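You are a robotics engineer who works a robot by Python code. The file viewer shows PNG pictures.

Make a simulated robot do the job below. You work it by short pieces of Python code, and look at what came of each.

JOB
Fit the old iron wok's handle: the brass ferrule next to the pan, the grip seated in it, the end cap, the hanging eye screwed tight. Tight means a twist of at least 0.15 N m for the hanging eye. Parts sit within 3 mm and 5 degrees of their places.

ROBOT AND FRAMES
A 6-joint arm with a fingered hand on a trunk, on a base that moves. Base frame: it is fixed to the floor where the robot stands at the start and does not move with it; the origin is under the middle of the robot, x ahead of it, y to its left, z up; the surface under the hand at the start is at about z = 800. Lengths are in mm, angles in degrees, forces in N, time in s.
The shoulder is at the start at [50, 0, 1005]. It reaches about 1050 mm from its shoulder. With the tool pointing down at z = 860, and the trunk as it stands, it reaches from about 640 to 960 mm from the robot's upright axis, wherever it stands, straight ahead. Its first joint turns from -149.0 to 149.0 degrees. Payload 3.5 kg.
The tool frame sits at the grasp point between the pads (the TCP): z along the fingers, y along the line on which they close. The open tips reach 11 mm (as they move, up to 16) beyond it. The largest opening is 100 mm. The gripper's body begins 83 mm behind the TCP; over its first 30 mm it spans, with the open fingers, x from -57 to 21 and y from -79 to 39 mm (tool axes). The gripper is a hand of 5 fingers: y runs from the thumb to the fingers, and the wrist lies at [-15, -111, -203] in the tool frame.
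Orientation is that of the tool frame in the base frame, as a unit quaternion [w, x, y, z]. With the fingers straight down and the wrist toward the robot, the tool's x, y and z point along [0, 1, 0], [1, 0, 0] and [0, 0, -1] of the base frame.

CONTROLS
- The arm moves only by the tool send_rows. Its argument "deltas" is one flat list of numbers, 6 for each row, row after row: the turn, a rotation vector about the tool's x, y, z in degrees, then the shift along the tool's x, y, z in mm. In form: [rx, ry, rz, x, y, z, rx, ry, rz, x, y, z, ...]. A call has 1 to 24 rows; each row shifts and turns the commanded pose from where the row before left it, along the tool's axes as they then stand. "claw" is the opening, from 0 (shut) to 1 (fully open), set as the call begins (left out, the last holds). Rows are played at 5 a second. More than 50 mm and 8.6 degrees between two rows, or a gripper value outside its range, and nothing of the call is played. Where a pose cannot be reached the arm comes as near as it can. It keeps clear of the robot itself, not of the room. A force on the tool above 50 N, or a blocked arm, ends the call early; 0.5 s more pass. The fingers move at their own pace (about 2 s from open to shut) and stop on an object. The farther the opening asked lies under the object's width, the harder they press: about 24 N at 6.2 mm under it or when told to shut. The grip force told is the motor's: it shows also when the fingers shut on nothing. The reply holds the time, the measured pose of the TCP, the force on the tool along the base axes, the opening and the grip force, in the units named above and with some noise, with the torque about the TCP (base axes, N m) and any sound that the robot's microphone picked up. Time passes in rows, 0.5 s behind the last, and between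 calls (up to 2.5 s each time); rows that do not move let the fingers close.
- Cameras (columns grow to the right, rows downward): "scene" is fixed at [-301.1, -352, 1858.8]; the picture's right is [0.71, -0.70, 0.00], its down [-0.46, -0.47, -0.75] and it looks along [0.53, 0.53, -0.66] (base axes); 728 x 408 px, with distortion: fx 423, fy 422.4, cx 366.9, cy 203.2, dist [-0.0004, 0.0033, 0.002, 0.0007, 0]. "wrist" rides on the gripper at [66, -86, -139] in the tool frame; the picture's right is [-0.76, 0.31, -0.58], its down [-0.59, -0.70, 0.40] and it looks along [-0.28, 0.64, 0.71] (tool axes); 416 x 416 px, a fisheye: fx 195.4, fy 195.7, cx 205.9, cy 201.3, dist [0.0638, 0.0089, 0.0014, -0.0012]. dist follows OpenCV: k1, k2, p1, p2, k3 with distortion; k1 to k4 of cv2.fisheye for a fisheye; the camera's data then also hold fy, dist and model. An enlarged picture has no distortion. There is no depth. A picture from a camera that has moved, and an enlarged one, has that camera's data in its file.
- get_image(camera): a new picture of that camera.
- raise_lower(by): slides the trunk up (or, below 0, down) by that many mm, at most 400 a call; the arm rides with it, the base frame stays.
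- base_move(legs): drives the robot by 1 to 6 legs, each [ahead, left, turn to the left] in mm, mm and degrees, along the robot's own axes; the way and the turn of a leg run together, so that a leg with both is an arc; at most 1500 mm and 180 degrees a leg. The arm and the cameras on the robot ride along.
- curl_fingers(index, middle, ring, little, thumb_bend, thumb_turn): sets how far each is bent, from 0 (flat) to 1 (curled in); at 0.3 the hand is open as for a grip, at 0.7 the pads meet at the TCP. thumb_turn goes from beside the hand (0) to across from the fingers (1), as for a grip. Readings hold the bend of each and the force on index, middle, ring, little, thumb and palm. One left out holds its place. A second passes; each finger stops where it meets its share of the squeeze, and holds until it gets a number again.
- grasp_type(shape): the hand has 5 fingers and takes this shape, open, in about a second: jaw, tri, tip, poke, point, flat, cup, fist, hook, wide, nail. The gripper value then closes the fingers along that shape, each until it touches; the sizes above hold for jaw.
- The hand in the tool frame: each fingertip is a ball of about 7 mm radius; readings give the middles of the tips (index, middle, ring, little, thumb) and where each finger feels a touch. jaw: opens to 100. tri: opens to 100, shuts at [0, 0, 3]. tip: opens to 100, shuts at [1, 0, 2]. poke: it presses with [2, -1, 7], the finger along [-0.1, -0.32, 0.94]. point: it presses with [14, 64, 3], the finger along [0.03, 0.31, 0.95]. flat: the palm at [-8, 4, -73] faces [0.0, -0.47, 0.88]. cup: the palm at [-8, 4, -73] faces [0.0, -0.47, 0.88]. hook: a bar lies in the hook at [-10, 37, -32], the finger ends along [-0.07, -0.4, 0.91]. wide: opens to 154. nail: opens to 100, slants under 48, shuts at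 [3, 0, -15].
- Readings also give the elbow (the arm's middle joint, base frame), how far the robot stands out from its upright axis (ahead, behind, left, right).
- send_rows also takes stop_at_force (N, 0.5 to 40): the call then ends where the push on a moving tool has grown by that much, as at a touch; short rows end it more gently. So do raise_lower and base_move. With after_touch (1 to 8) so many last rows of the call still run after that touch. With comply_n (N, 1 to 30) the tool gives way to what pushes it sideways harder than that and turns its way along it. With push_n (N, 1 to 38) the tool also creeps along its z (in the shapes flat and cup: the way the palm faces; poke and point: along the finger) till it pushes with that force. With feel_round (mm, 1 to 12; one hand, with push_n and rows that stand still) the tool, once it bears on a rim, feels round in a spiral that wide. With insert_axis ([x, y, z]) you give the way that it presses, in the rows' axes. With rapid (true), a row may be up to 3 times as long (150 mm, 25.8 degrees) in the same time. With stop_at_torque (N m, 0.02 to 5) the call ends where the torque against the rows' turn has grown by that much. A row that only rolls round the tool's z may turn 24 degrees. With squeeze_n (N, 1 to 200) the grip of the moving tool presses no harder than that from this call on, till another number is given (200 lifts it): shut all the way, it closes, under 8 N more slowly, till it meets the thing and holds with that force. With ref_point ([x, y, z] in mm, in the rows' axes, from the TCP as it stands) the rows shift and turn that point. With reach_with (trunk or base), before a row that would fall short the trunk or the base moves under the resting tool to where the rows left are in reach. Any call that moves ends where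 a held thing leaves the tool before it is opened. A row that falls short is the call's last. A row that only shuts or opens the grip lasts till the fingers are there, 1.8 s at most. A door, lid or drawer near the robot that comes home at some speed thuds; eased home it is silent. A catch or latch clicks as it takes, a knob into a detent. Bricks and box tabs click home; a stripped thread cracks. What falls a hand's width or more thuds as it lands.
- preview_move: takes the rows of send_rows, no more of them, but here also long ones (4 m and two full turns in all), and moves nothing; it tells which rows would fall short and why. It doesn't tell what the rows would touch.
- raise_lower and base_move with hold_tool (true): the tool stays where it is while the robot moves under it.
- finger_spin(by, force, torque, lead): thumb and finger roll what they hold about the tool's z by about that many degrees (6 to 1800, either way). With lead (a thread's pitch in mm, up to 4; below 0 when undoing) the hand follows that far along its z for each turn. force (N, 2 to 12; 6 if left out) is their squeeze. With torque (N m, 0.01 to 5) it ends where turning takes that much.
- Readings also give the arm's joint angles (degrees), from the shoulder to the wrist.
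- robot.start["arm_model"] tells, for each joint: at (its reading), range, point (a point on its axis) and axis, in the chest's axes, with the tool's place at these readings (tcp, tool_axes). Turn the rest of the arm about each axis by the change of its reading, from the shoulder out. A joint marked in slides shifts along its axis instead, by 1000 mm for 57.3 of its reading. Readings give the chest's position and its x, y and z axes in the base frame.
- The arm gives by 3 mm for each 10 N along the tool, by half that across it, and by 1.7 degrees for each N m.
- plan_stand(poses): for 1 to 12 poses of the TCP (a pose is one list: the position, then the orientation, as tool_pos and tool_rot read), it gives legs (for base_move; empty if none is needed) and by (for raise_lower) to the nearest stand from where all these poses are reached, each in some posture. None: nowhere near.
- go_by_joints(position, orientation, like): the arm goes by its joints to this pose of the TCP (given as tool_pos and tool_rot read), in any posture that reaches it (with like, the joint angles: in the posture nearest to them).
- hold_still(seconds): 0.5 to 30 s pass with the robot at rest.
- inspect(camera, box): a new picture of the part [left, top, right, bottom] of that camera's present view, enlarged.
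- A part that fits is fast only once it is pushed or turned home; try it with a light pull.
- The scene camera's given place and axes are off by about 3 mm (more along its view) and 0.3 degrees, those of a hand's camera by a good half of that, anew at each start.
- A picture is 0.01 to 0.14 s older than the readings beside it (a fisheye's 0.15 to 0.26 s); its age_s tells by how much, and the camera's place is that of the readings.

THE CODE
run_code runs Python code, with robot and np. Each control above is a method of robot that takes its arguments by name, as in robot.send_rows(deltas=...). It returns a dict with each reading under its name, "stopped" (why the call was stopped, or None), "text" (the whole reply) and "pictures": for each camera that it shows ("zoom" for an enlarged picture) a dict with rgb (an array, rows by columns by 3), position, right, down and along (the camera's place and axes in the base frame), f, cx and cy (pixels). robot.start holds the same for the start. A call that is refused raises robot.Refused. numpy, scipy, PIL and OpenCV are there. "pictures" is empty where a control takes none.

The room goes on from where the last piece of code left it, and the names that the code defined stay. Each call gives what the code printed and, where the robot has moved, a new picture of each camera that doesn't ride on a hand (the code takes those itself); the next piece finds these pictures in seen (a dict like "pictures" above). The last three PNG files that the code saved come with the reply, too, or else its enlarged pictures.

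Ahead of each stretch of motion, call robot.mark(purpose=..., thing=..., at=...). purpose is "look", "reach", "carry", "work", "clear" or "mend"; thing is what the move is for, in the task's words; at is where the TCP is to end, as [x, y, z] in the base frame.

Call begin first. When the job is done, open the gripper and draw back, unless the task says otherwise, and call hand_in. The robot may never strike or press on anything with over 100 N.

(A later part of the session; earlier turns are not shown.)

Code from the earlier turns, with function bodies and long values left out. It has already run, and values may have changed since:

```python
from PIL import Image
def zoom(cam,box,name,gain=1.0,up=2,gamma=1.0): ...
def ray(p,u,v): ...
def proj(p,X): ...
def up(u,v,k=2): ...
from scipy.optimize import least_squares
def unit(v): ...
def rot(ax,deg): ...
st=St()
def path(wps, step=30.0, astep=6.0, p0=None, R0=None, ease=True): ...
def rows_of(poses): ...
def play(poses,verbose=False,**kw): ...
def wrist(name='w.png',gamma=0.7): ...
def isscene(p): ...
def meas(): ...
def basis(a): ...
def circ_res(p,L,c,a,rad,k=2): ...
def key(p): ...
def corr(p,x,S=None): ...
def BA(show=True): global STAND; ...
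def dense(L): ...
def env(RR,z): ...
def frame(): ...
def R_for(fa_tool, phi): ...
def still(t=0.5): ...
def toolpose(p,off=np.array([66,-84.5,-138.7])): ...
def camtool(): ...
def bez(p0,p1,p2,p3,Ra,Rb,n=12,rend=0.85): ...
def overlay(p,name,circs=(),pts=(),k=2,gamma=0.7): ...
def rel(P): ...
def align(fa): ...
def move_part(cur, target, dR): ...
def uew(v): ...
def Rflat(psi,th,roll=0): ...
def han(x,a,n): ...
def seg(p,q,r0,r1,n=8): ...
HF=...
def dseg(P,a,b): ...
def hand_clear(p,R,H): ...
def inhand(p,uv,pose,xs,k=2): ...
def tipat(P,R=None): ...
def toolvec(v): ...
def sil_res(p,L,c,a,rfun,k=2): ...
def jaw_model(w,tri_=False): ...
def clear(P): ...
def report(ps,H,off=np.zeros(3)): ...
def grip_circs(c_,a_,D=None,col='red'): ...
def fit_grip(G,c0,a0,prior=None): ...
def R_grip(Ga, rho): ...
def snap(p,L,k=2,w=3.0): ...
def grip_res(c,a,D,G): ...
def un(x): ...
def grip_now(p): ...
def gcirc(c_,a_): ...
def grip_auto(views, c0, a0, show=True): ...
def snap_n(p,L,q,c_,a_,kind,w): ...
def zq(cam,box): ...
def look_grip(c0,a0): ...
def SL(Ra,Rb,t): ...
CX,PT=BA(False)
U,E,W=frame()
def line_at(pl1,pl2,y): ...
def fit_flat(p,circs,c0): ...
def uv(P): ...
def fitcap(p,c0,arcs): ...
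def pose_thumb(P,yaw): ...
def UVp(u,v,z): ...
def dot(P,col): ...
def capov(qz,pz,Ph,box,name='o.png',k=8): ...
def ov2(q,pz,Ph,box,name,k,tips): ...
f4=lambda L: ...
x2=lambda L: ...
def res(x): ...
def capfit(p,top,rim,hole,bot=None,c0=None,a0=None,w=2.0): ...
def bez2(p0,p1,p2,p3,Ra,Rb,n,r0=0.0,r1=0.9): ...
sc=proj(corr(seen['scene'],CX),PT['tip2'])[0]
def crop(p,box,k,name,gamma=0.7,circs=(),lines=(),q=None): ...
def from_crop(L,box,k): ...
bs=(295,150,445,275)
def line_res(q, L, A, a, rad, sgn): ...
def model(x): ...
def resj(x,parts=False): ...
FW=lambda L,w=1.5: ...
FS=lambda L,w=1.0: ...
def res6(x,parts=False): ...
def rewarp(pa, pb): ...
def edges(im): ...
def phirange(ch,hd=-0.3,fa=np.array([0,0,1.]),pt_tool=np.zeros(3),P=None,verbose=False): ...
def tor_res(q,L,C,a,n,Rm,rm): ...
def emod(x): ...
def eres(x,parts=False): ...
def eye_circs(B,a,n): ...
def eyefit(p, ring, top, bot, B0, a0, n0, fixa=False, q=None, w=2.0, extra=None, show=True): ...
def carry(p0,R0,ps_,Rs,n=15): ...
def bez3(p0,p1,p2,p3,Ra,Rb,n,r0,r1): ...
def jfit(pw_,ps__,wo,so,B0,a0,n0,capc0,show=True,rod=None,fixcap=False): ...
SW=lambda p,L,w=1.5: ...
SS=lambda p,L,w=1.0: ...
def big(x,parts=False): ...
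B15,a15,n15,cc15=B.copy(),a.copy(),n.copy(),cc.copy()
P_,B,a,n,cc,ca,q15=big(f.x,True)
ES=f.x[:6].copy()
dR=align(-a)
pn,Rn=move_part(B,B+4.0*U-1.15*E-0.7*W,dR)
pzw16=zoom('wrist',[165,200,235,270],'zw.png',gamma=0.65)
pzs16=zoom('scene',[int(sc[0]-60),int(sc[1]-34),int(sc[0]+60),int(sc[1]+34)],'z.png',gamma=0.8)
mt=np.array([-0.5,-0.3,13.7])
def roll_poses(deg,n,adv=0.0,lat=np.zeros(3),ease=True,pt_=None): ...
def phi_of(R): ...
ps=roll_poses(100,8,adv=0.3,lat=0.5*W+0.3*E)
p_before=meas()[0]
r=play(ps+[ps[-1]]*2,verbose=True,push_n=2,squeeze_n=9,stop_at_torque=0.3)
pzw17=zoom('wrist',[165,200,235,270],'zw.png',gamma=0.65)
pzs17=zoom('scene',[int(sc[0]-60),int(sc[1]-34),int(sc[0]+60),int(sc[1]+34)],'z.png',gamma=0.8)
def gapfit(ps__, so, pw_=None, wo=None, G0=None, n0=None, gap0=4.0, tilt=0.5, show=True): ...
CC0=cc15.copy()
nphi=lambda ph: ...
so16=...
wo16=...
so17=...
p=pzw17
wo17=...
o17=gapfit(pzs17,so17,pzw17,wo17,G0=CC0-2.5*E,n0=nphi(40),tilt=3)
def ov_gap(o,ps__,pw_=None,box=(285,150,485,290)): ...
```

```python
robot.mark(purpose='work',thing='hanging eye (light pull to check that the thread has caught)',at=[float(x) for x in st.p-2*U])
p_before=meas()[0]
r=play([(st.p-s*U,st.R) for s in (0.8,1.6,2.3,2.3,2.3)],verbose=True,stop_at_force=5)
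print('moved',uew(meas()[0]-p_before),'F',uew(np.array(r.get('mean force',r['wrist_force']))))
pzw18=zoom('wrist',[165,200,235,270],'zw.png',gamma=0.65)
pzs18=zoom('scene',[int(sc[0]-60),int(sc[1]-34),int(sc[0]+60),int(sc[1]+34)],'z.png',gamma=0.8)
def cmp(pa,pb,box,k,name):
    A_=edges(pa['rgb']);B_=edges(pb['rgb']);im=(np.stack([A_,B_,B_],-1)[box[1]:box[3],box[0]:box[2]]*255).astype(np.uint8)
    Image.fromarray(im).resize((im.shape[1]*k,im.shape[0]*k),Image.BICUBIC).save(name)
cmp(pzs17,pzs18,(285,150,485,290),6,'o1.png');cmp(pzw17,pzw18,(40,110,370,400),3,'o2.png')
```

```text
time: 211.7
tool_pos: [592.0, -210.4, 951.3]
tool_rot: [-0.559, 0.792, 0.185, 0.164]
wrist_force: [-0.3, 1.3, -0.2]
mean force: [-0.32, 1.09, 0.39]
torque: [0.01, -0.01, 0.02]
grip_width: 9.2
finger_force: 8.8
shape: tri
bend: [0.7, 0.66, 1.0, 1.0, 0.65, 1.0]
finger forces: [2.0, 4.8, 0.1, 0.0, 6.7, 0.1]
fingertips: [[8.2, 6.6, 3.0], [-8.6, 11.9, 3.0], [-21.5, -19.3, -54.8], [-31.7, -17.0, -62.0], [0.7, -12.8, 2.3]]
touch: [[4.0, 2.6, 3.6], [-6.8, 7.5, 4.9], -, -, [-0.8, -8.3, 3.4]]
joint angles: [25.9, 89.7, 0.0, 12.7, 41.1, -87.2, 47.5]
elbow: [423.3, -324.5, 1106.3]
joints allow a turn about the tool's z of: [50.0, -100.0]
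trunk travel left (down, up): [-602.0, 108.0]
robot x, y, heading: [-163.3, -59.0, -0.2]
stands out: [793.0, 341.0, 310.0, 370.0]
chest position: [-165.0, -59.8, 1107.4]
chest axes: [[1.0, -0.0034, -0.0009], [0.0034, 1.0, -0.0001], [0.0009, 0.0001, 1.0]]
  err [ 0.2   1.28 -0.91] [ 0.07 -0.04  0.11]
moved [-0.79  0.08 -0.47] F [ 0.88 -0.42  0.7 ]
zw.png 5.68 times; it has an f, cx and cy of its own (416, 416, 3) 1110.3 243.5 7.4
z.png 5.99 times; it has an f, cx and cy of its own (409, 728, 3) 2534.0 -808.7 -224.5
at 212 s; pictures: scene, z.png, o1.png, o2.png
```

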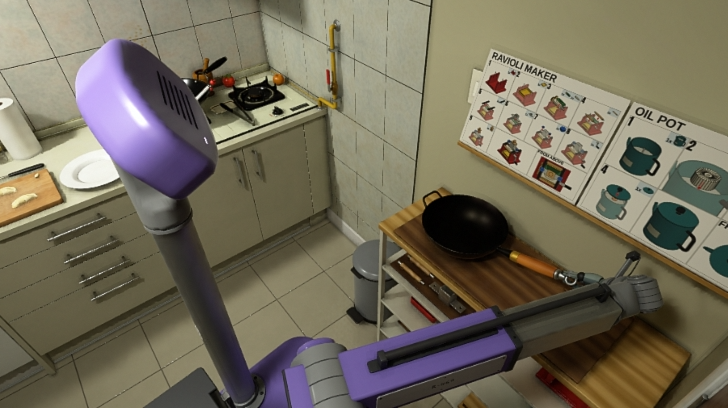

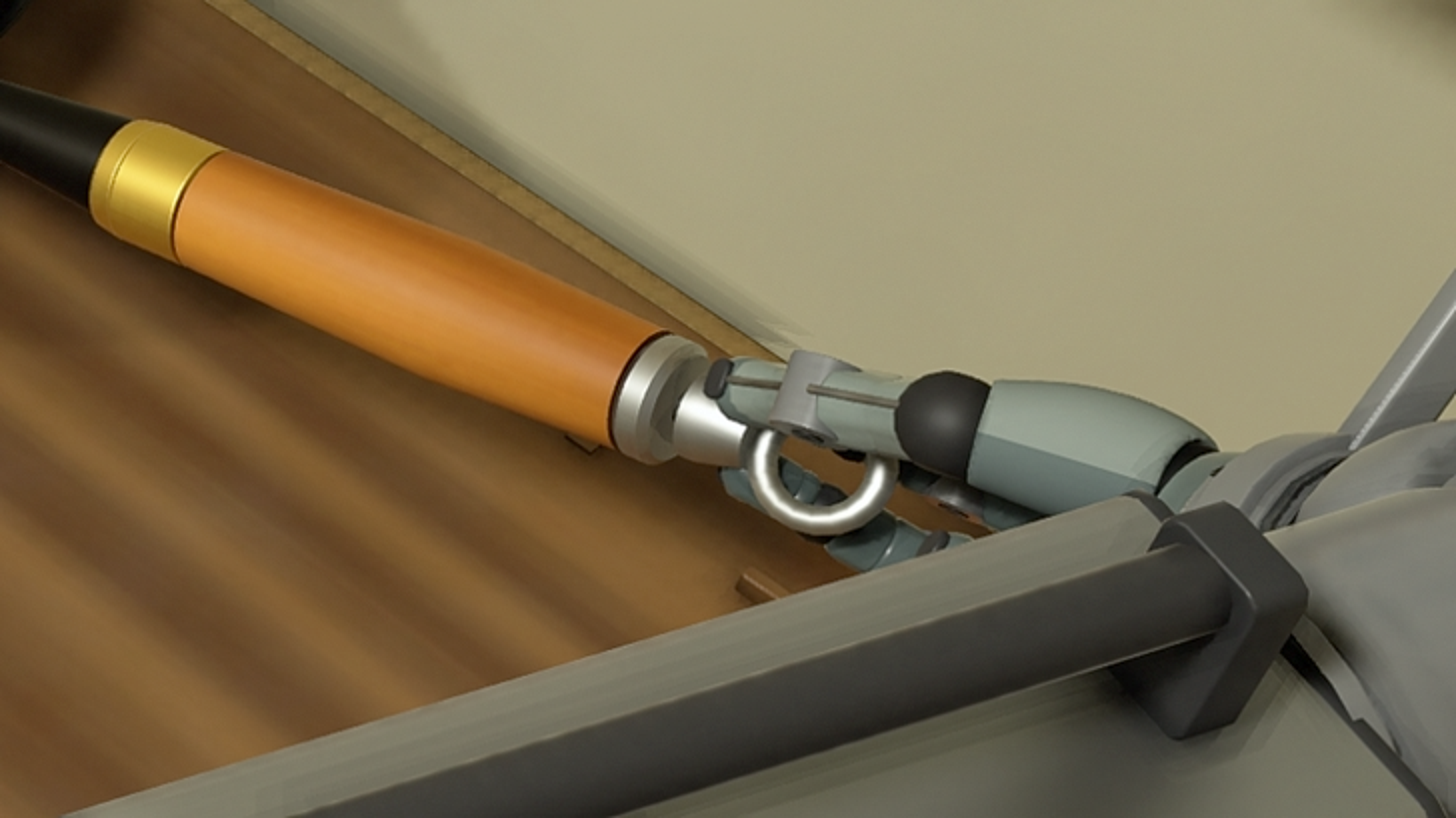

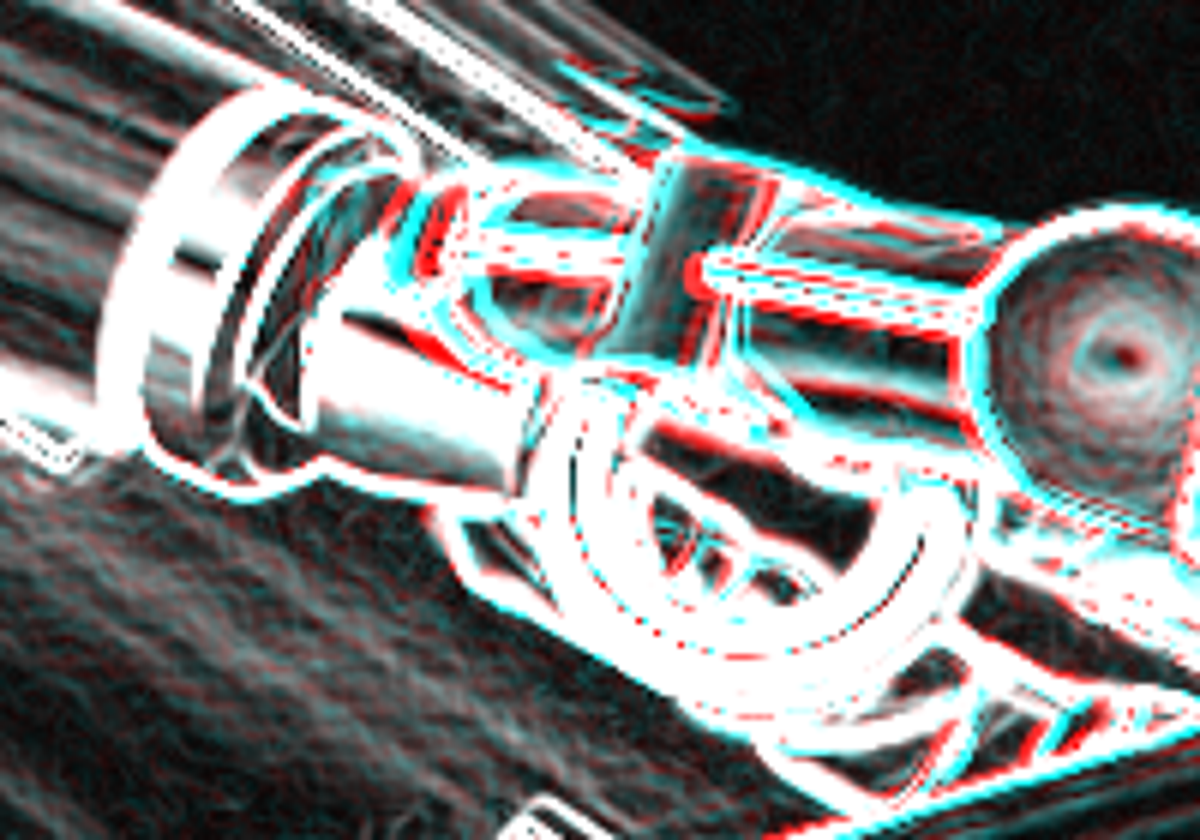

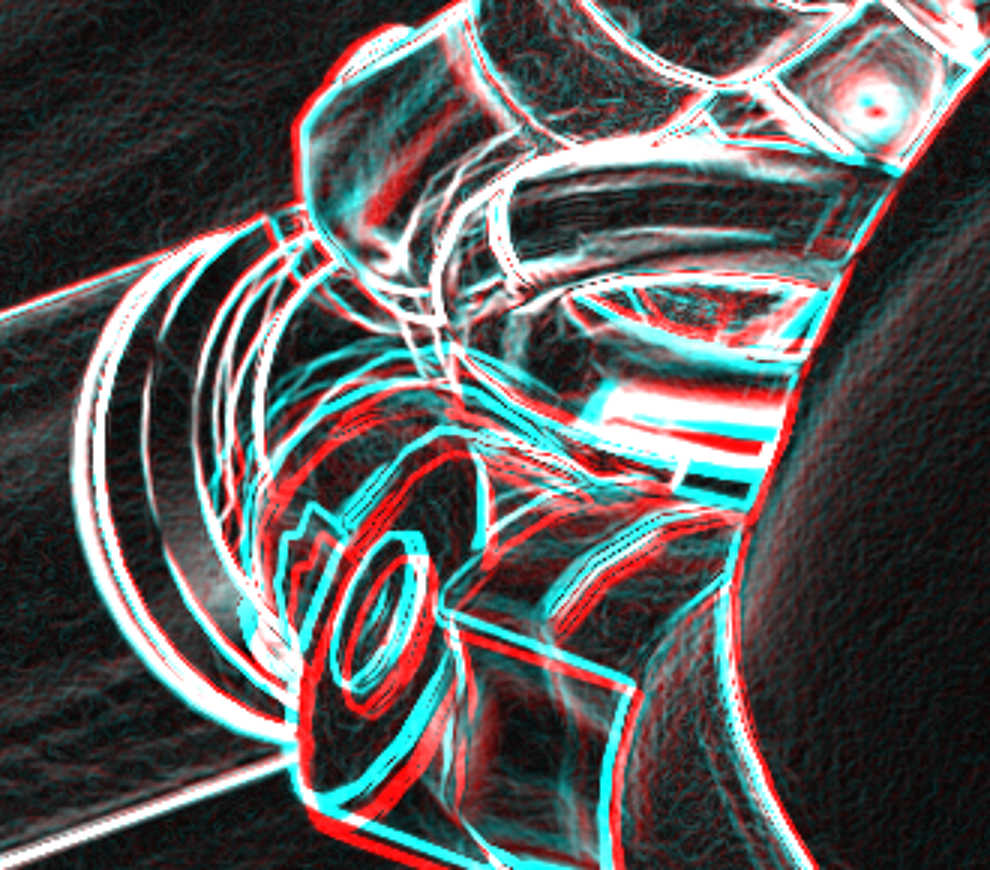

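```python
q_,B17,a17,n17,cc17,u17=o17
RC=B17-ES[3]*U      # ring centre
print(RC)
R1=rot(U,-15)@st.R
pa=st.p-46*U
ps=[(st.p.copy(),st.R)]+path([(pa,R1)],step=11)
report(ps,jaw_model(38,True))
robot.mark(purpose='clear',thing='hanging eye (let go to change to one finger)',at=[float(x) for x in pa])
r=play(ps,claw=0.38)
robot.mark(purpose='reach',thing='hanging eye (index finger beside its ring)',at=[float(x) for x in pa])
r=robot.grasp_type(shape='point');st.r=r;print(r['text'])
pw=wrist('w.png')
pzs19=zoom('scene',[int(sc[0]-45),int(sc[1]-30),int(sc[0]+75),int(sc[1]+38)],'z.png',gamma=0.8)
```

```text
[ 586.48 -221.63  954.13]
        ['wok', 'handle', 'mat', 'wall', 'ledge', 'eye', 'side']
 fingers [213.  17. 100. 128. 120.  88. 196.] [0 0 0 6 6 0 6]
   thumb [213.  17. 155. 169.  88.  80. 188.] [0 0 0 0 0 0 6]
    body [282.  70. 107. 132.  78.  73. 141.] [0 0 0 6 0 0 6]
   wrist [347. 142. 209. 179.  68.  47.  62.] [0 0 0 0 0 0 6]
     cam [362. 172. 262. 132.  19.  78. 148.] [0 0 0 0 0 0 6]
t 214.7 stop None pos [587.9, -255.2, 965.8] F [0.4, 0.7, -0.3] T [-0.01, 0.03, 0.0] w 38.1 ff [0.0, 0.1, 0.0, 0.0, 0.0, 0.0] q [30.4, 89.4, 0.0, 12.8, 47.8, -84.1, 31.7]
  err [ 0.05  0.05 -0.63] [-0.    0.21  0.11]
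time: 216.3
tool_pos: [587.9, -254.9, 965.8]
tool_rot: [-0.529, 0.764, 0.285, 0.235]
wrist_force: [0.5, -0.6, 0.0]
torque: [0.0, -0.03, 0.0]
grip_width: 93.1
finger_force: 0.1
shape: point
bend: [0.26, 0.96, 0.95, 0.94, 0.96, 0.57]
finger forces: [0.1, 0.0, 0.0, 0.1, 0.0, 0.0]
fingertips: [[14.5, 62.7, -4.4], [-10.4, -18.4, -37.7], [-24.4, -19.0, -42.5], [-35.3, -16.9, -46.0], [19.1, 32.1, -24.1]]
joint angles: [30.4, 89.4, 0.0, 12.8, 47.7, -84.1, 31.8]
elbow: [402.0, -365.2, 1101.2]
trunk travel left (down, up): [-602.0, 108.0]
robot x, y, heading: [-163.3, -59.0, -0.2]
stands out: [819.0, 341.0, 310.0, 419.0]
chest position: [-165.0, -60.0, 1107.4]
chest axes: [[1.0, -0.0034, -0.0009], [0.0034, 1.0, 0.0001], [0.0009, -0.0001, 1.0]]
z.png 5.99 times; it has an f, cx and cy of its own (409, 728, 3) 2534.0 -898.0 -248.2
at 216 s; pictures: scene, w.png, z.png
```

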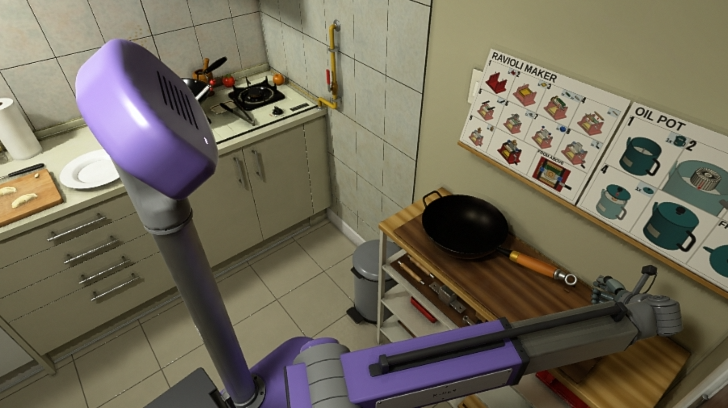

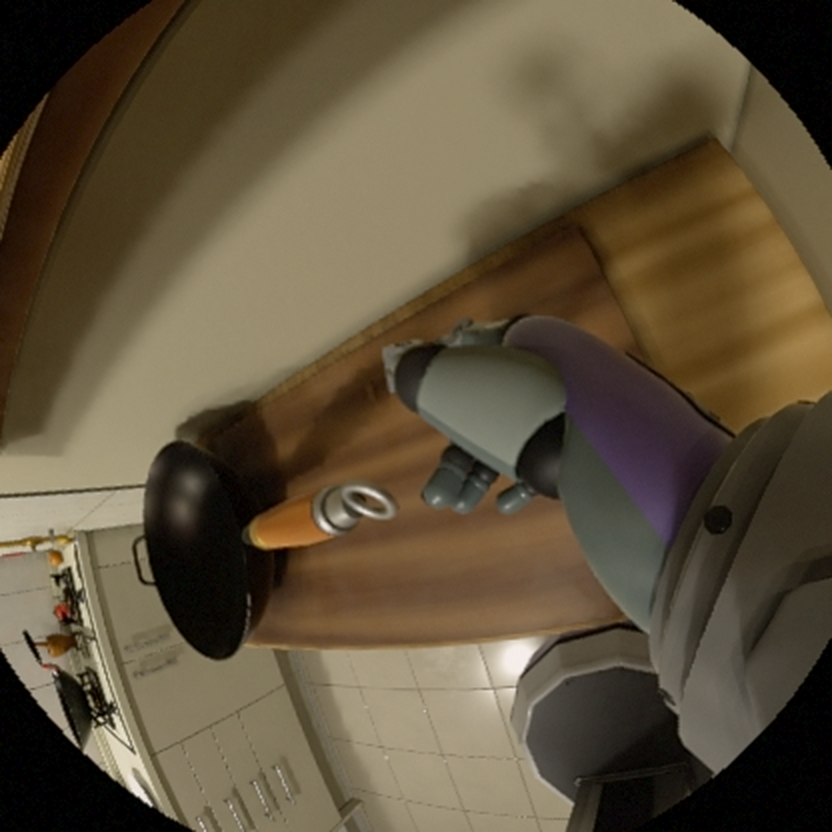

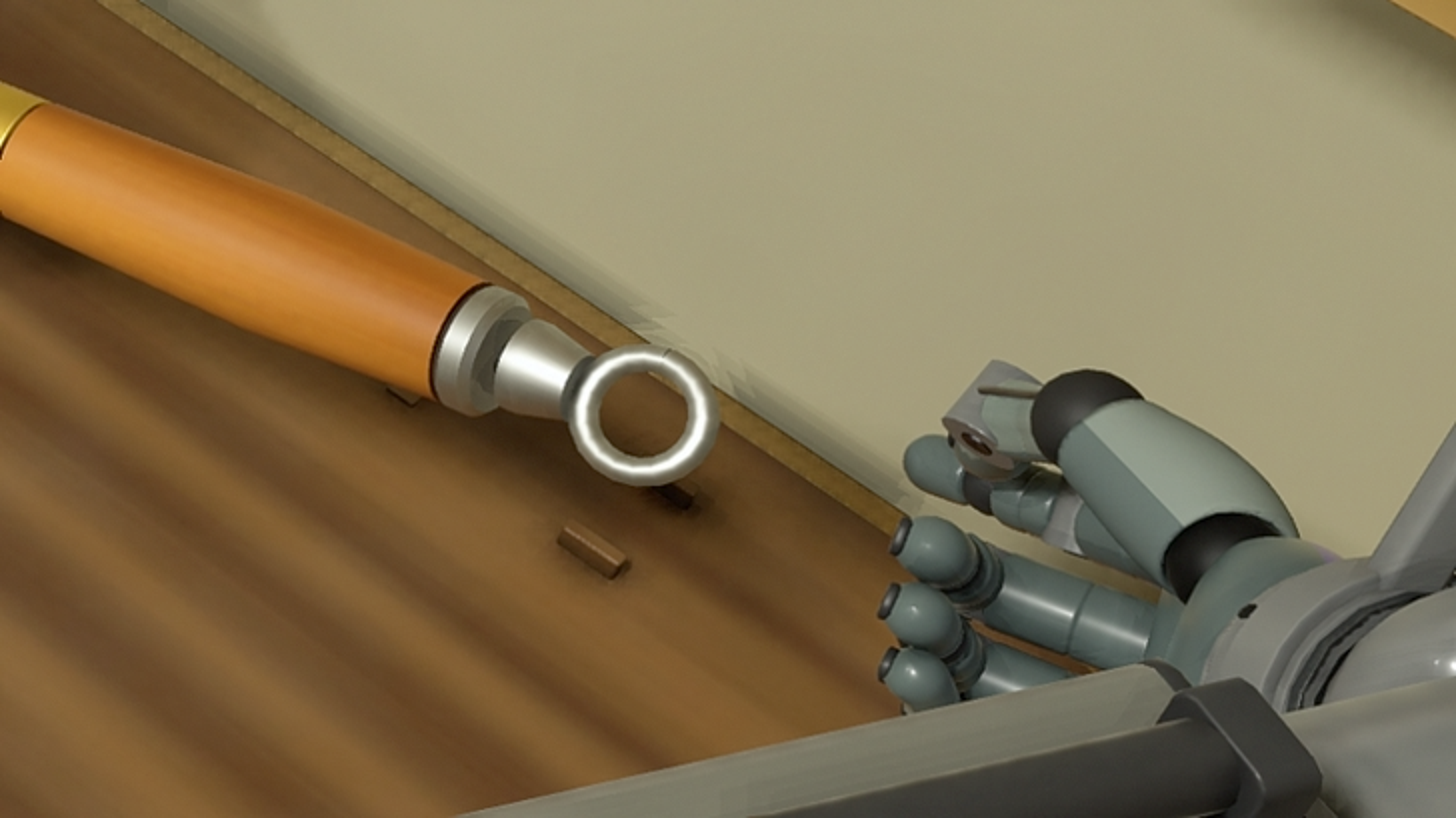

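```python
pzw19=zoom('wrist',[140,218,210,288],'zw.png',gamma=0.65)
bs2=(200,125,380,260)
crop(pzs19,bs2,7,'o1.png',gamma=0.6)
```

```text
zw.png 5.35 times; it has an f, cx and cy of its own (416, 416, 3) 1045.9 388.4 -89.5
at 216 s; pictures: zw.png, o1.png
```

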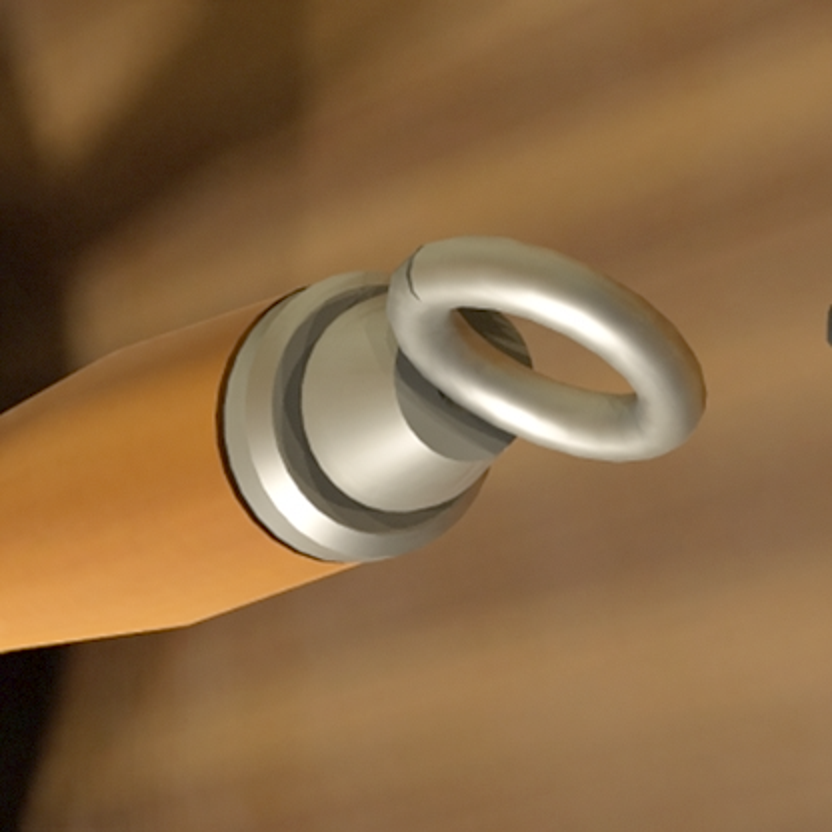

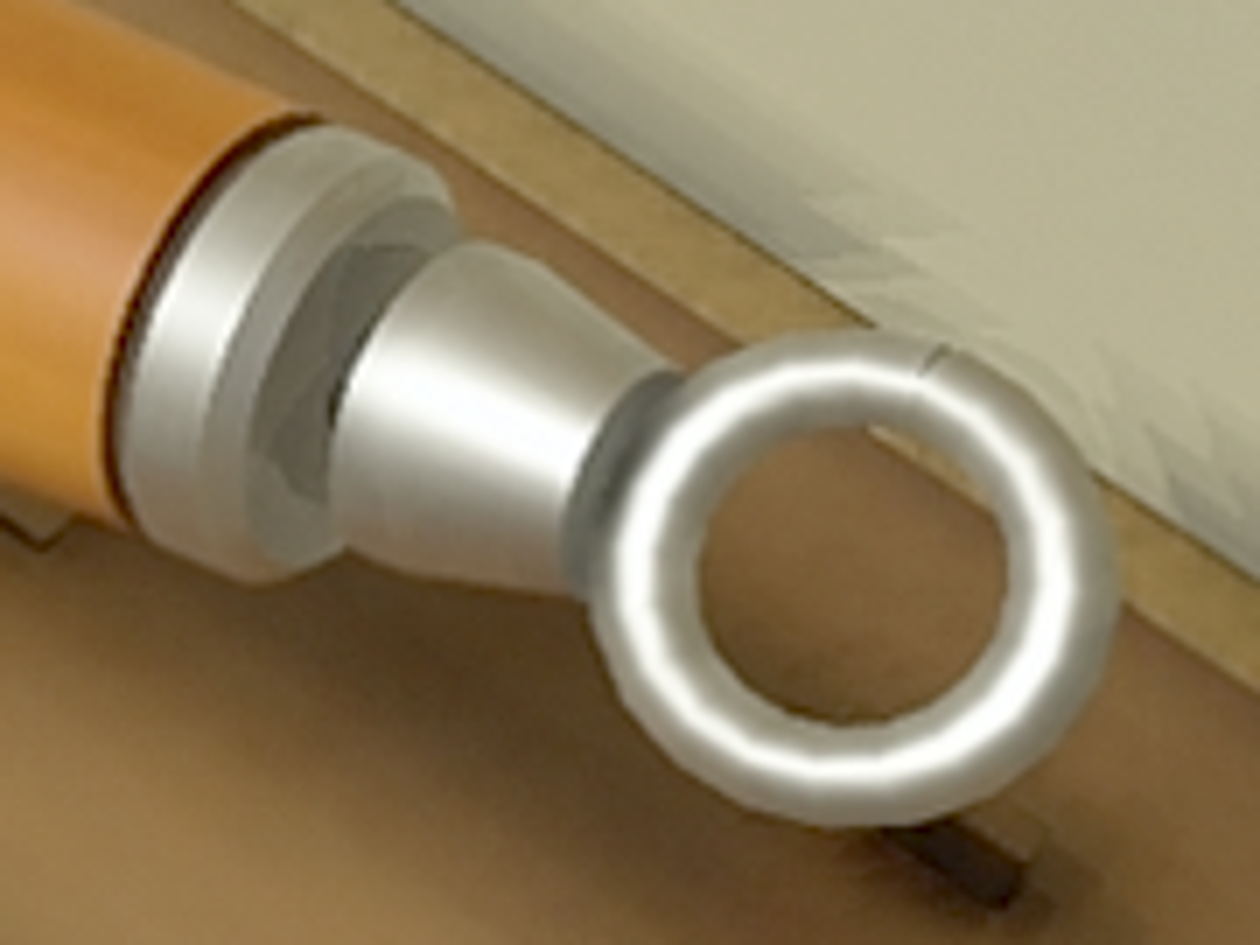

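```python
S2=lambda p,L,w=1.0:snap(p,from_crop(L,bs2,7),w=w)
p=pzs19
so19=dict(bot=S2(p,[(330,475),(337,420),(360,355),(395,295),(435,257),(335,520)]),top=S2(p,[(560,530),(567,490),(590,435),(625,390),(565,570)]),
 ring=S2(p,[(610,660),(660,745),(750,808),(850,828),(960,805),(1055,730),(1110,630),(760,345),(697,570),(715,650),(780,710),(860,727),(945,695),(1000,625),(1005,545),(740,470),(810,430)]),
 ctop=S2(p,[(246,480),(253,415),(278,330),(315,262),(255,540),(295,565)]),crim=S2(p,[(197,450),(208,375),(240,285),(285,210)]),cbot=S2(p,[(122,400),(140,320),(180,232),(235,160),(120,475)]))
p=pzw19
wo19=dict(ring=SW(p,[(387,305),(395,272),(425,245),(480,236),(540,247),(610,278),(670,325),(703,380),(700,420),(660,455),(605,460),(545,447),(400,348),(460,309),(495,310),(550,330),(600,358),(632,388),(600,393),(545,376),(495,347)]),
 top=SW(p,[(394,375),(402,415),(425,446),(462,461),(495,455),(532,362),(520,335)]),bot=SW(p,[(301,400),(307,360),(328,325),(360,302),(308,445),(335,485),(375,509),(420,510)]),
 ctop=SW(p,[(272,400),(279,352),(305,312),(345,288),(282,450),(315,500),(365,531),(410,528)]),cbot=SW(p,[(224,415),(231,368),(252,325),(236,475),(265,520),(310,555)]),crim=SW(p,[(247,410),(254,360),(335,274),(258,468),(292,520),(400,556),(445,533),(478,495)]))
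o19=gapfit(pzs19,so19,pzw19,wo19,G0=cc17,n0=nphi(46),tilt=3,gap0=4.8)
ov_gap(o19,pzs19,pzw19,box=bs2)
q_,B19,a19,n19,cc19,u19=o19
RC=B19+ES[3]*a19;print('ring centre',RC)
pt,Rt=toolpose(pzw19);sh=q_['position']-corr(pzw19,CX)['position'];print('real-cmd',uew(pt+sh-st.p))
ERR=pt+sh-st.p
ft=np.array([14.5,62.7,-4.4]);fa=unit(np.array([0.03,np.sin(np.radians(25)),np.cos(np.radians(25))]))
Rk=R_for(fa,50)
def pin(ph,rho,adv=0.): return RC+(adv-0.5)*U+rho*nphi(ph)
def tcp_for(P): return P-Rk@ft-ERR
V=lambda *a:np.array(a,float)
HP={'index':seg(ft,V(12,52,-36),7,9,4)+seg(V(12,52,-36),V(8,36,-66),9,11,3),'thumb':seg(V(19.1,32.1,-24.1),V(22,15,-28),9,11,3)+seg(V(22,15,-28),V(15,-10,-42),11,13,3),
    'fist':[(V(x,y,z),10) for x in(-10,-26,-42) for y,z in((29,-22),(2,-20),(-18,-38))],'body':HF['body'],'wrist':HF['wrist'],'cam':jaw_model(10)['cam']}
def eye_clear(ps,H):
    for k,v in H.items():
        if k in('wrist','cam'): continue
        d_=[min(np.linalg.norm(p_+ERR+R_@c_-RC)-r_-16.2 for c_,r_ in v) for p_,R_ in ps];print(k,'to ring sphere',round(min(d_),1),int(np.argmin(d_)))
ph_in=np.degrees(np.arctan2(n19@E,-n19@W));print(ph_in)
f0=st.p+ERR+st.R@ft
path_f=bez3(f0,f0+0.3*(pin(ph_in,40)-f0),pin(ph_in,32,-10),pin(ph_in,17),st.R,Rk,8,0,0.8)
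pse=[(P-R_@ft-ERR,R_) for P,R_ in path_f]
report(pse,HP);eye_clear(pse,HP)
psk=[(tcp_for(pin(ph_in-30*i,17)),Rk) for i in range(1,13)]
report(psk,HP);eye_clear(psk,HP)
print(robot.preview_move(deltas=rows_of(pse+psk))['text'].split('\n')[0])
```

```text
{'wring': 0.53, 'wtop': 0.26, 'wbot': 0.42, 'wctop': 0.43, 'wcbot': 0.16, 'wcrim': 0.34, 'sbot': 0.2, 'stop': 0.47, 'sring': 0.35, 'sctop': 0.36, 'scrim': 0.48, 'scbot': 0.14}
gap 5.09 lat [-0.07  0.21] tilt [0.9 0.5] cap shift [ 0.21 -3.45  0.32] ring normal phi 44.2
ring centre [ 585.92 -221.59  954.41]
real-cmd [ 0.94 -1.63 -0.19]
44.21696313340225
        ['wok', 'handle', 'mat', 'wall', 'ledge', 'eye', 'side']
   index [229.  18. 118. 111. 122.  88. 207.] [7 7 1 0 0 0 0]
   thumb [257.  42. 144. 126. 103.  86. 236.] [7 7 2 0 0 0 1]
    fist [258.  48. 102. 148. 128.  89. 229.] [7 7 3 0 0 0 2]
    body [298.  84. 100. 132.  85.  73. 126.] [7 7 5 0 0 0 4]
   wrist [396. 184. 174. 178.  75.  47.  24.] [7 7 6 5 5 0 5]
     cam [411. 208. 232. 159.  46.  78. 121.] [0 7 6 1 1 0 5]
index to ring sphere -6.2 7
thumb to ring sphere 6.2 7
fist to ring sphere 14.8 7
body to ring sphere 48.3 7
        ['wok', 'handle', 'mat', 'wall', 'ledge', 'eye', 'side']
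   index [228.  17. 122. 147. 114.  88. 236.] [ 8 10  0  9  7  0  0]
   thumb [257.  42. 146. 160. 104.  86. 249.] [10 11  0  9  8  0  0]
    fist [257.  44. 102. 180. 133.  89. 239.] [9 9 0 9 8 0 0]
    body [297.  82.  98. 151.  90.  73. 131.] [8 9 0 9 8 0 0]
   wrist [395. 184. 171. 177.  68.  47.  28.] [10 10  0  9  9  0  0]
     cam [413. 207. 229. 161.  48.  78. 125.] [0 0 0 9 9 0 0]
index to ring sphere -6.2 1
thumb to ring sphere 6.2 11
fist to ring sphere 9.2 9
body to ring sphere 46.7 8
every row is in reach
at 216 s; pictures: scene, o1.png, o2.png
```

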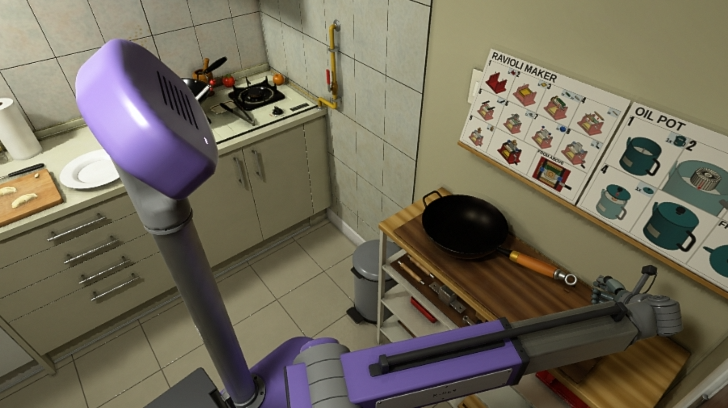

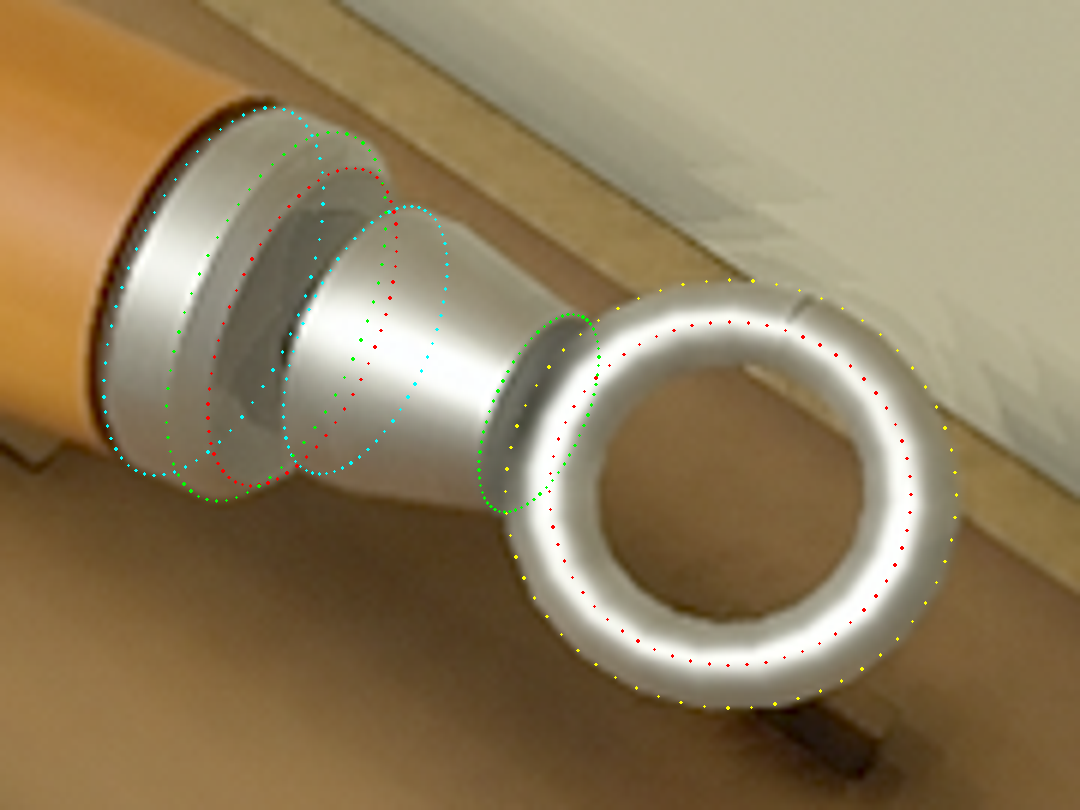

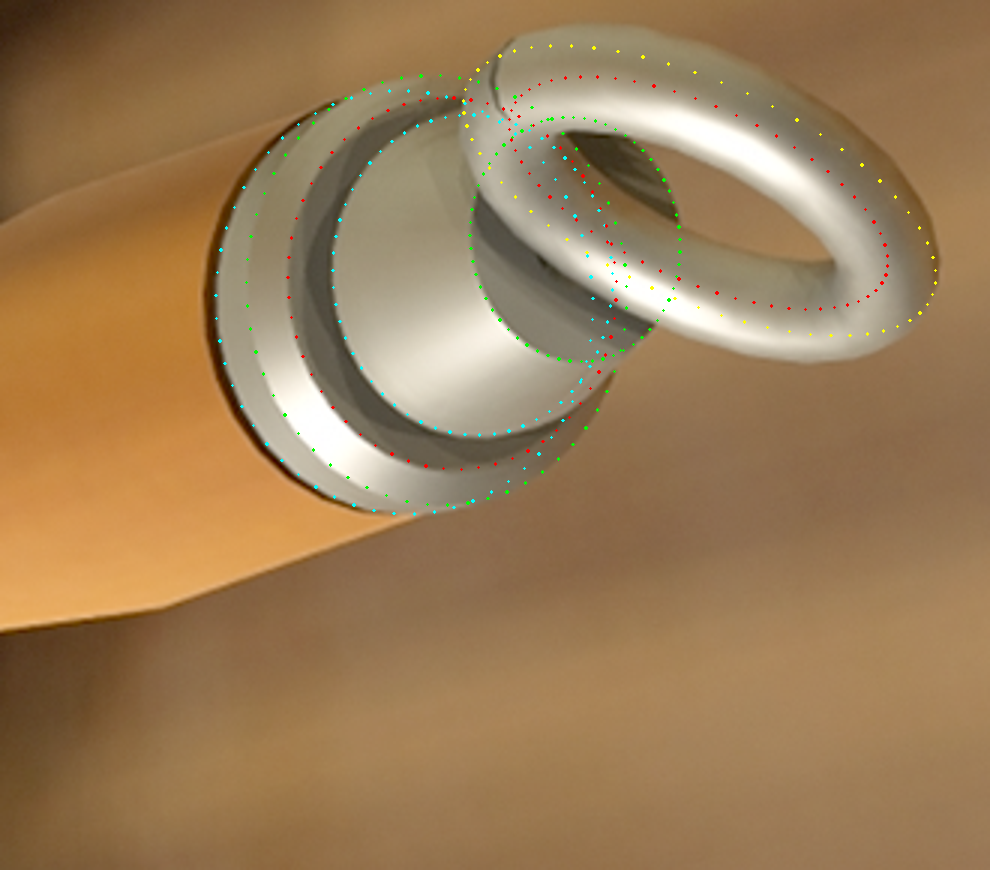

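```python
robot.mark(purpose='reach',thing='hanging eye (index finger beside its ring)',at=[float(x) for x in pse[-1][0]])
r=play(pse+[pse[-1]],verbose=True)
pw=wrist('w.png')
pzs20=zoom('scene',[int(sc[0]-45),int(sc[1]-30),int(sc[0]+75),int(sc[1]+38)],'z.png',gamma=0.8)
e_=proj(corr(pw,CX),RC)[0];print(e_)
pzw20=zoom('wrist',[int(e_[0]-35),int(e_[1]-35),int(e_[0]+35),int(e_[1]+35)],'zw.png',gamma=0.65)
```

```text
time: 218.5
tool_pos: [543.2, -236.7, 974.9]
tool_rot: [0.664, -0.62, -0.373, -0.189]
wrist_force: [0.1, 0.6, -0.5]
torque: [0.03, 0.02, 0.0]
grip_width: 93.1
finger_force: 0.0
shape: point
bend: [0.26, 1.0, 1.0, 1.0, 1.0, 0.87]
finger forces: [0.1, 0.0, 0.0, 0.0, 0.0, 0.0]
fingertips: [[14.1, 61.6, -4.0], [-10.4, -18.8, -45.2], [-22.5, -21.8, -50.0], [-34.9, -19.4, -55.0], [17.5, 29.4, -24.9]]
joint angles: [32.0, 85.6, 0.0, 14.7, 61.2, -103.8, 23.1]
elbow: [420.9, -397.7, 1056.7]
joints allow a turn about the tool's z of: [30.0, -80.0]
trunk travel left (down, up): [-602.0, 108.0]
robot x, y, heading: [-163.3, -59.0, -0.2]
stands out: [779.0, 341.0, 310.0, 448.0]
chest position: [-165.0, -60.1, 1107.4]
chest axes: [[1.0, -0.0034, -0.0009], [0.0034, 1.0, 0.0002], [0.0009, -0.0002, 1.0]]
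  err [-0.46 -0.13 -0.73] [-0.01 -0.19  0.15]
z.png 5.99 times; it has an f, cx and cy of its own (409, 728, 3) 2534.0 -898.0 -248.2
[203.83 194.66]
zw.png 5.82 times; it has an f, cx and cy of its own (416, 416, 3) 1136.8 225.2 251.8
at 218 s; pictures: scene, w.png, z.png, zw.png
```

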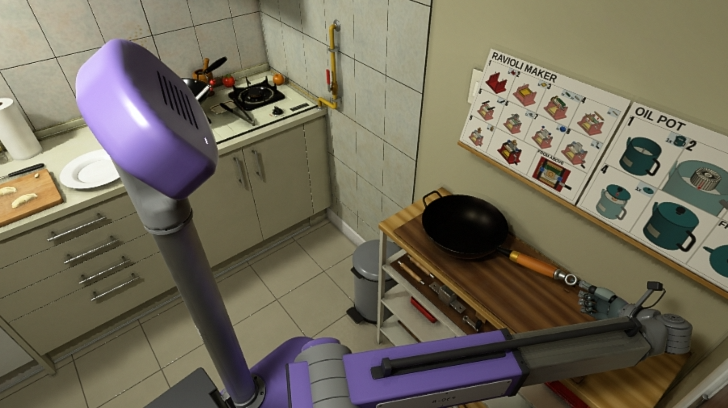

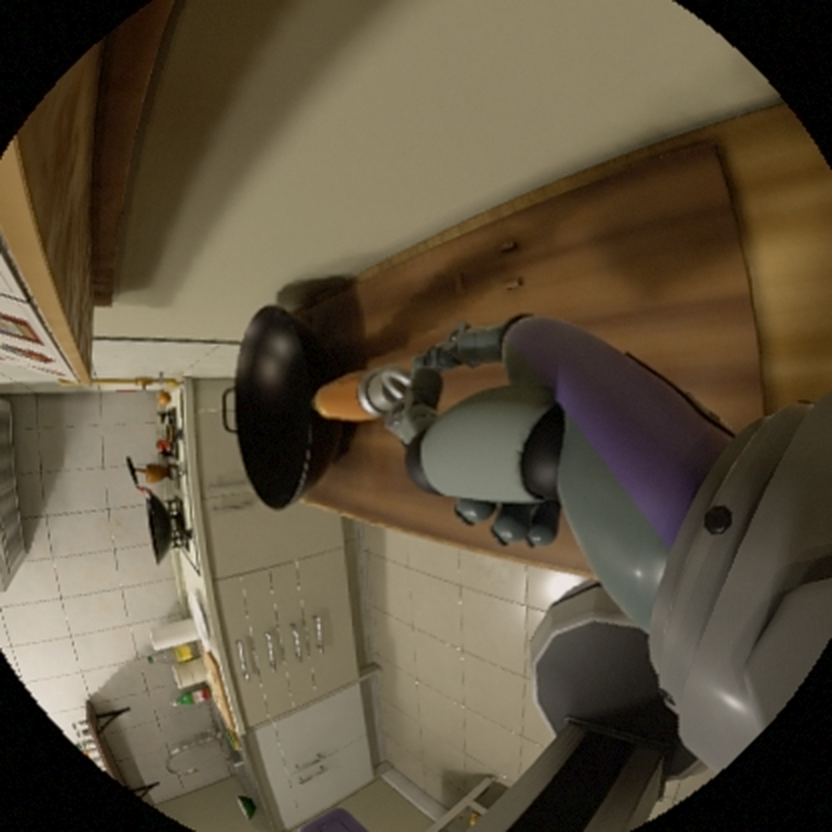

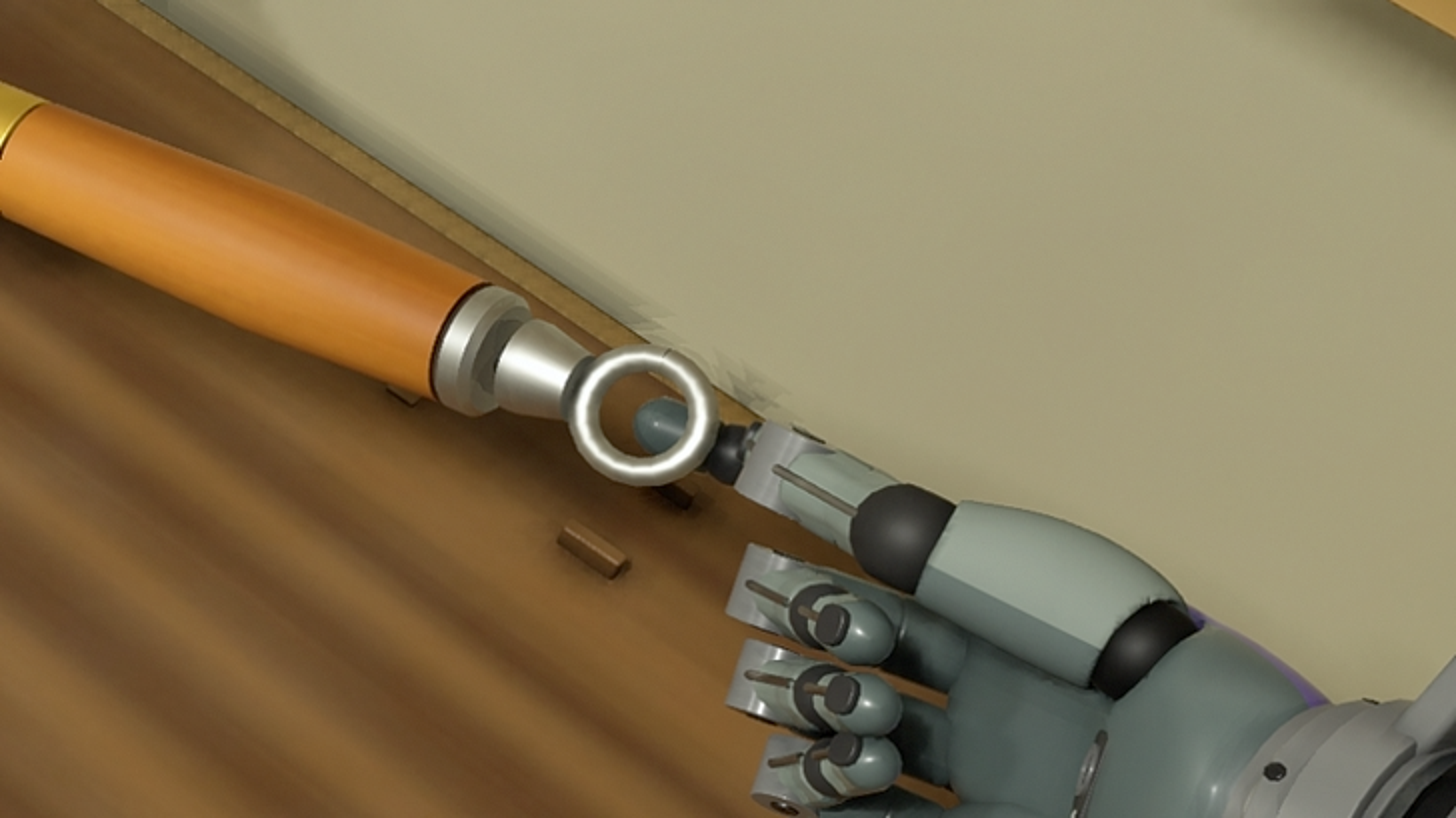

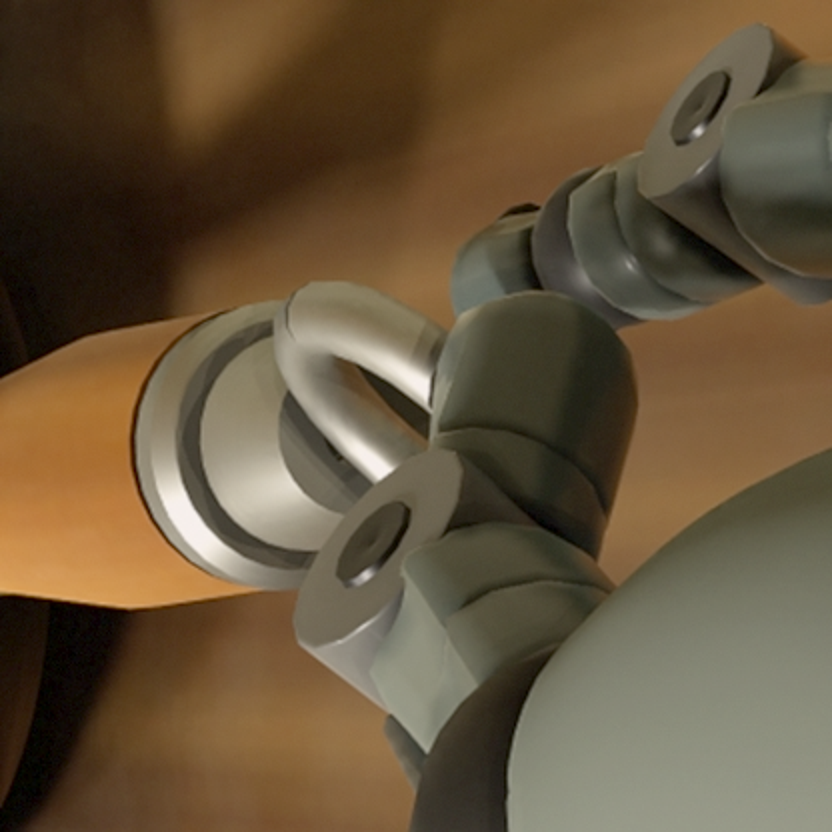

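```python
qs=corr(pzs20,CX);qw=corr(pzw20,CX)
# shift of the wrist camera from the known eye
p=pzw20
wo20=dict(ring=SW(p,[(274,335),(280,310),(300,288),(330,281),(375,290),(420,313),(283,380),(310,420),(350,460),(365,368),(400,388),(360,385),(385,415)]),
 bot=SW(p,[(200,440),(206,400),(228,364),(258,341),(207,480),(232,520),(275,547)]),ctop=SW(p,[(176,440),(183,392),(208,352),(245,327),(186,490),(218,538),(268,567)]),cbot=SW(p,[(136,450),(143,400),(165,358),(148,508),(178,552),(222,582)]))
rb,rt,hn,hc,Rm,rm=ES
def rs(x):
    q=dict(qw);q['position']=qw['position']+x
    return np.r_[tor_res(q,wo20['ring'],B19+hc*a19,a19,n19,Rm,rm),circ_res(q,wo20['bot'],B19,a19,rb),circ_res(q,wo20['ctop'],cc19,u19,12.9),circ_res(q,wo20['cbot'],cc19+7.2*u19,u19,15),x/4]
f=least_squares(rs,np.zeros(3),loss='soft_l1');print(f.x,np.sqrt(np.mean(f.fun**2)));qw['position']=qw['position']+f.x
pt,Rt=toolpose(pzw20);pt=pt+f.x;print('real-cmd',uew(pt-st.p))
def tri2(a_,b_):
    (o1_,d1_),(o2_,d2_)=ray(qw,*up(*a_)),ray(qs,*up(*b_));d1_,d2_=unit(d1_),unit(d2_)
    t=np.linalg.lstsq(np.stack([d1_,-d2_],1),o2_-o1_,rcond=None)[0];A,B_=o1_+t[0]*d1_,o2_+t[1]*d2_;return (A+B_)/2,np.linalg.norm(A-B_)
for nm,a_,b_ in (('thumb hub',(372,543),(809,435)),('index tip',(492,272),(662,426))):
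    P,e=tri2(a_,b_);print(nm,'tool',(Rt.T@(P-pt)).round(1),'rel ring',uew(P-RC).round(1),round(e,1))
for i in (0,4): P=pt+Rt@np.array(st.r['fingertips'][i]);print(i,uew(P-RC).round(1),proj(qs,P)*2,proj(qw,P)*2)
print('planned',uew(pin(ph_in,17)-RC))
```

```text
[-0.52 -0.22 -0.62] 1.0019393241564074
real-cmd [ 0.57 -1.57 -0.46]
thumb hub tool [ 26.    8.5 -25.8] rel ring [-42.8 -11.1  22.9] 0.4
index tip tool [16.3 63.9 -1.3] rel ring [  2.5  12.9 -10.8] 3.2
0 [ -1.   10.9 -11.8] [[671.68 432.46]] [[534.9  297.32]]
4 [-33.4  -2.2   4.4] [[784.72 463.  ]] [[546.76 416.65]]
planned [ -0.5   11.86 -12.18]
at 218 s; pictures: none, as the robot has not moved
```

```python
cen=st.p-17*nphi(ph_in)      # commanded TCP for the pin on the axis
ph_pin=ph_in
def crank(deg,n,adv,rho=17.):
    return [(cen+adv*s*U+rho*nphi(ph_pin-deg*s),Rk) for s in np.arange(1,n+1)/n]
ps=crank(412,16,1.0)
robot.mark(purpose='work',thing='hanging eye (spin it down the thread with one finger)',at=[float(x) for x in ps[-1][0]])
r=play(ps,verbose=True,stop_at_force=2)
pzs21=zoom('scene',[int(sc[0]-45),int(sc[1]-30),int(sc[0]+75),int(sc[1]+38)],'z.png',gamma=0.8)
crop(pzs21,bs2,7,'o1.png',gamma=0.6)
pw=robot.get_image(camera='wrist')['pictures']['wrist'];e_=proj(corr(pw,CX),RC)[0]
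pzw21=zoom('wrist',[int(e_[0]-35),int(e_[1]-35),int(e_[0]+35),int(e_[1]+35)],'zw.png',gamma=0.65)
```

```text
time: 220.3
tool_pos: [523.5, -233.7, 974.0]
tool_rot: [0.664, -0.621, -0.372, -0.189]
wrist_force: [1.1, -1.1, -0.7]
torque: [-0.02, 0.0, -0.04]
grip_width: 0.0
finger_force: 0.2
shape: point
bend: [0.26, 1.0, 1.0, 1.0, 1.0, 0.87]
finger forces: [0.7, 0.1, 0.0, 0.1, 0.1, 0.0]
fingertips: [[13.9, 62.0, -3.2], [-10.4, -18.8, -45.2], [-22.5, -21.8, -50.0], [-34.9, -19.4, -55.0], [17.5, 29.4, -24.9]]
touch: [[13.9, 57.3, -0.6], -, -, -, -]
joint angles: [32.7, 85.4, 0.0, 13.7, 61.0, -104.3, 22.6]
elbow: [405.9, -394.3, 1058.3]
joints allow a turn about the tool's z of: [30.0, -80.0]
trunk travel left (down, up): [-602.0, 108.0]
robot x, y, heading: [-163.3, -59.0, -0.2]
stands out: [757.0, 341.0, 310.0, 446.0]
chest position: [-165.0, -60.2, 1107.4]
chest axes: [[1.0, -0.0034, -0.0009], [0.0034, 1.0, 0.0002], [0.0009, -0.0002, 1.0]]
stopped in row 4: the force on the tool changed by as much as was asked; the commanded pose now lies on the row's line, as far along as the tool got
  err [-6.01  2.08  3.11] [-0.06 -0.09  0.04]
z.png 5.99 times; it has an f, cx and cy of its own (409, 728, 3) 2534.0 -898.0 -248.2
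zw.png 5.73 times; it has an f, cx and cy of its own (416, 416, 3) 1119.6 231.5 364.8
at 220 s; pictures: scene, z.png, o1.png, zw.png
```

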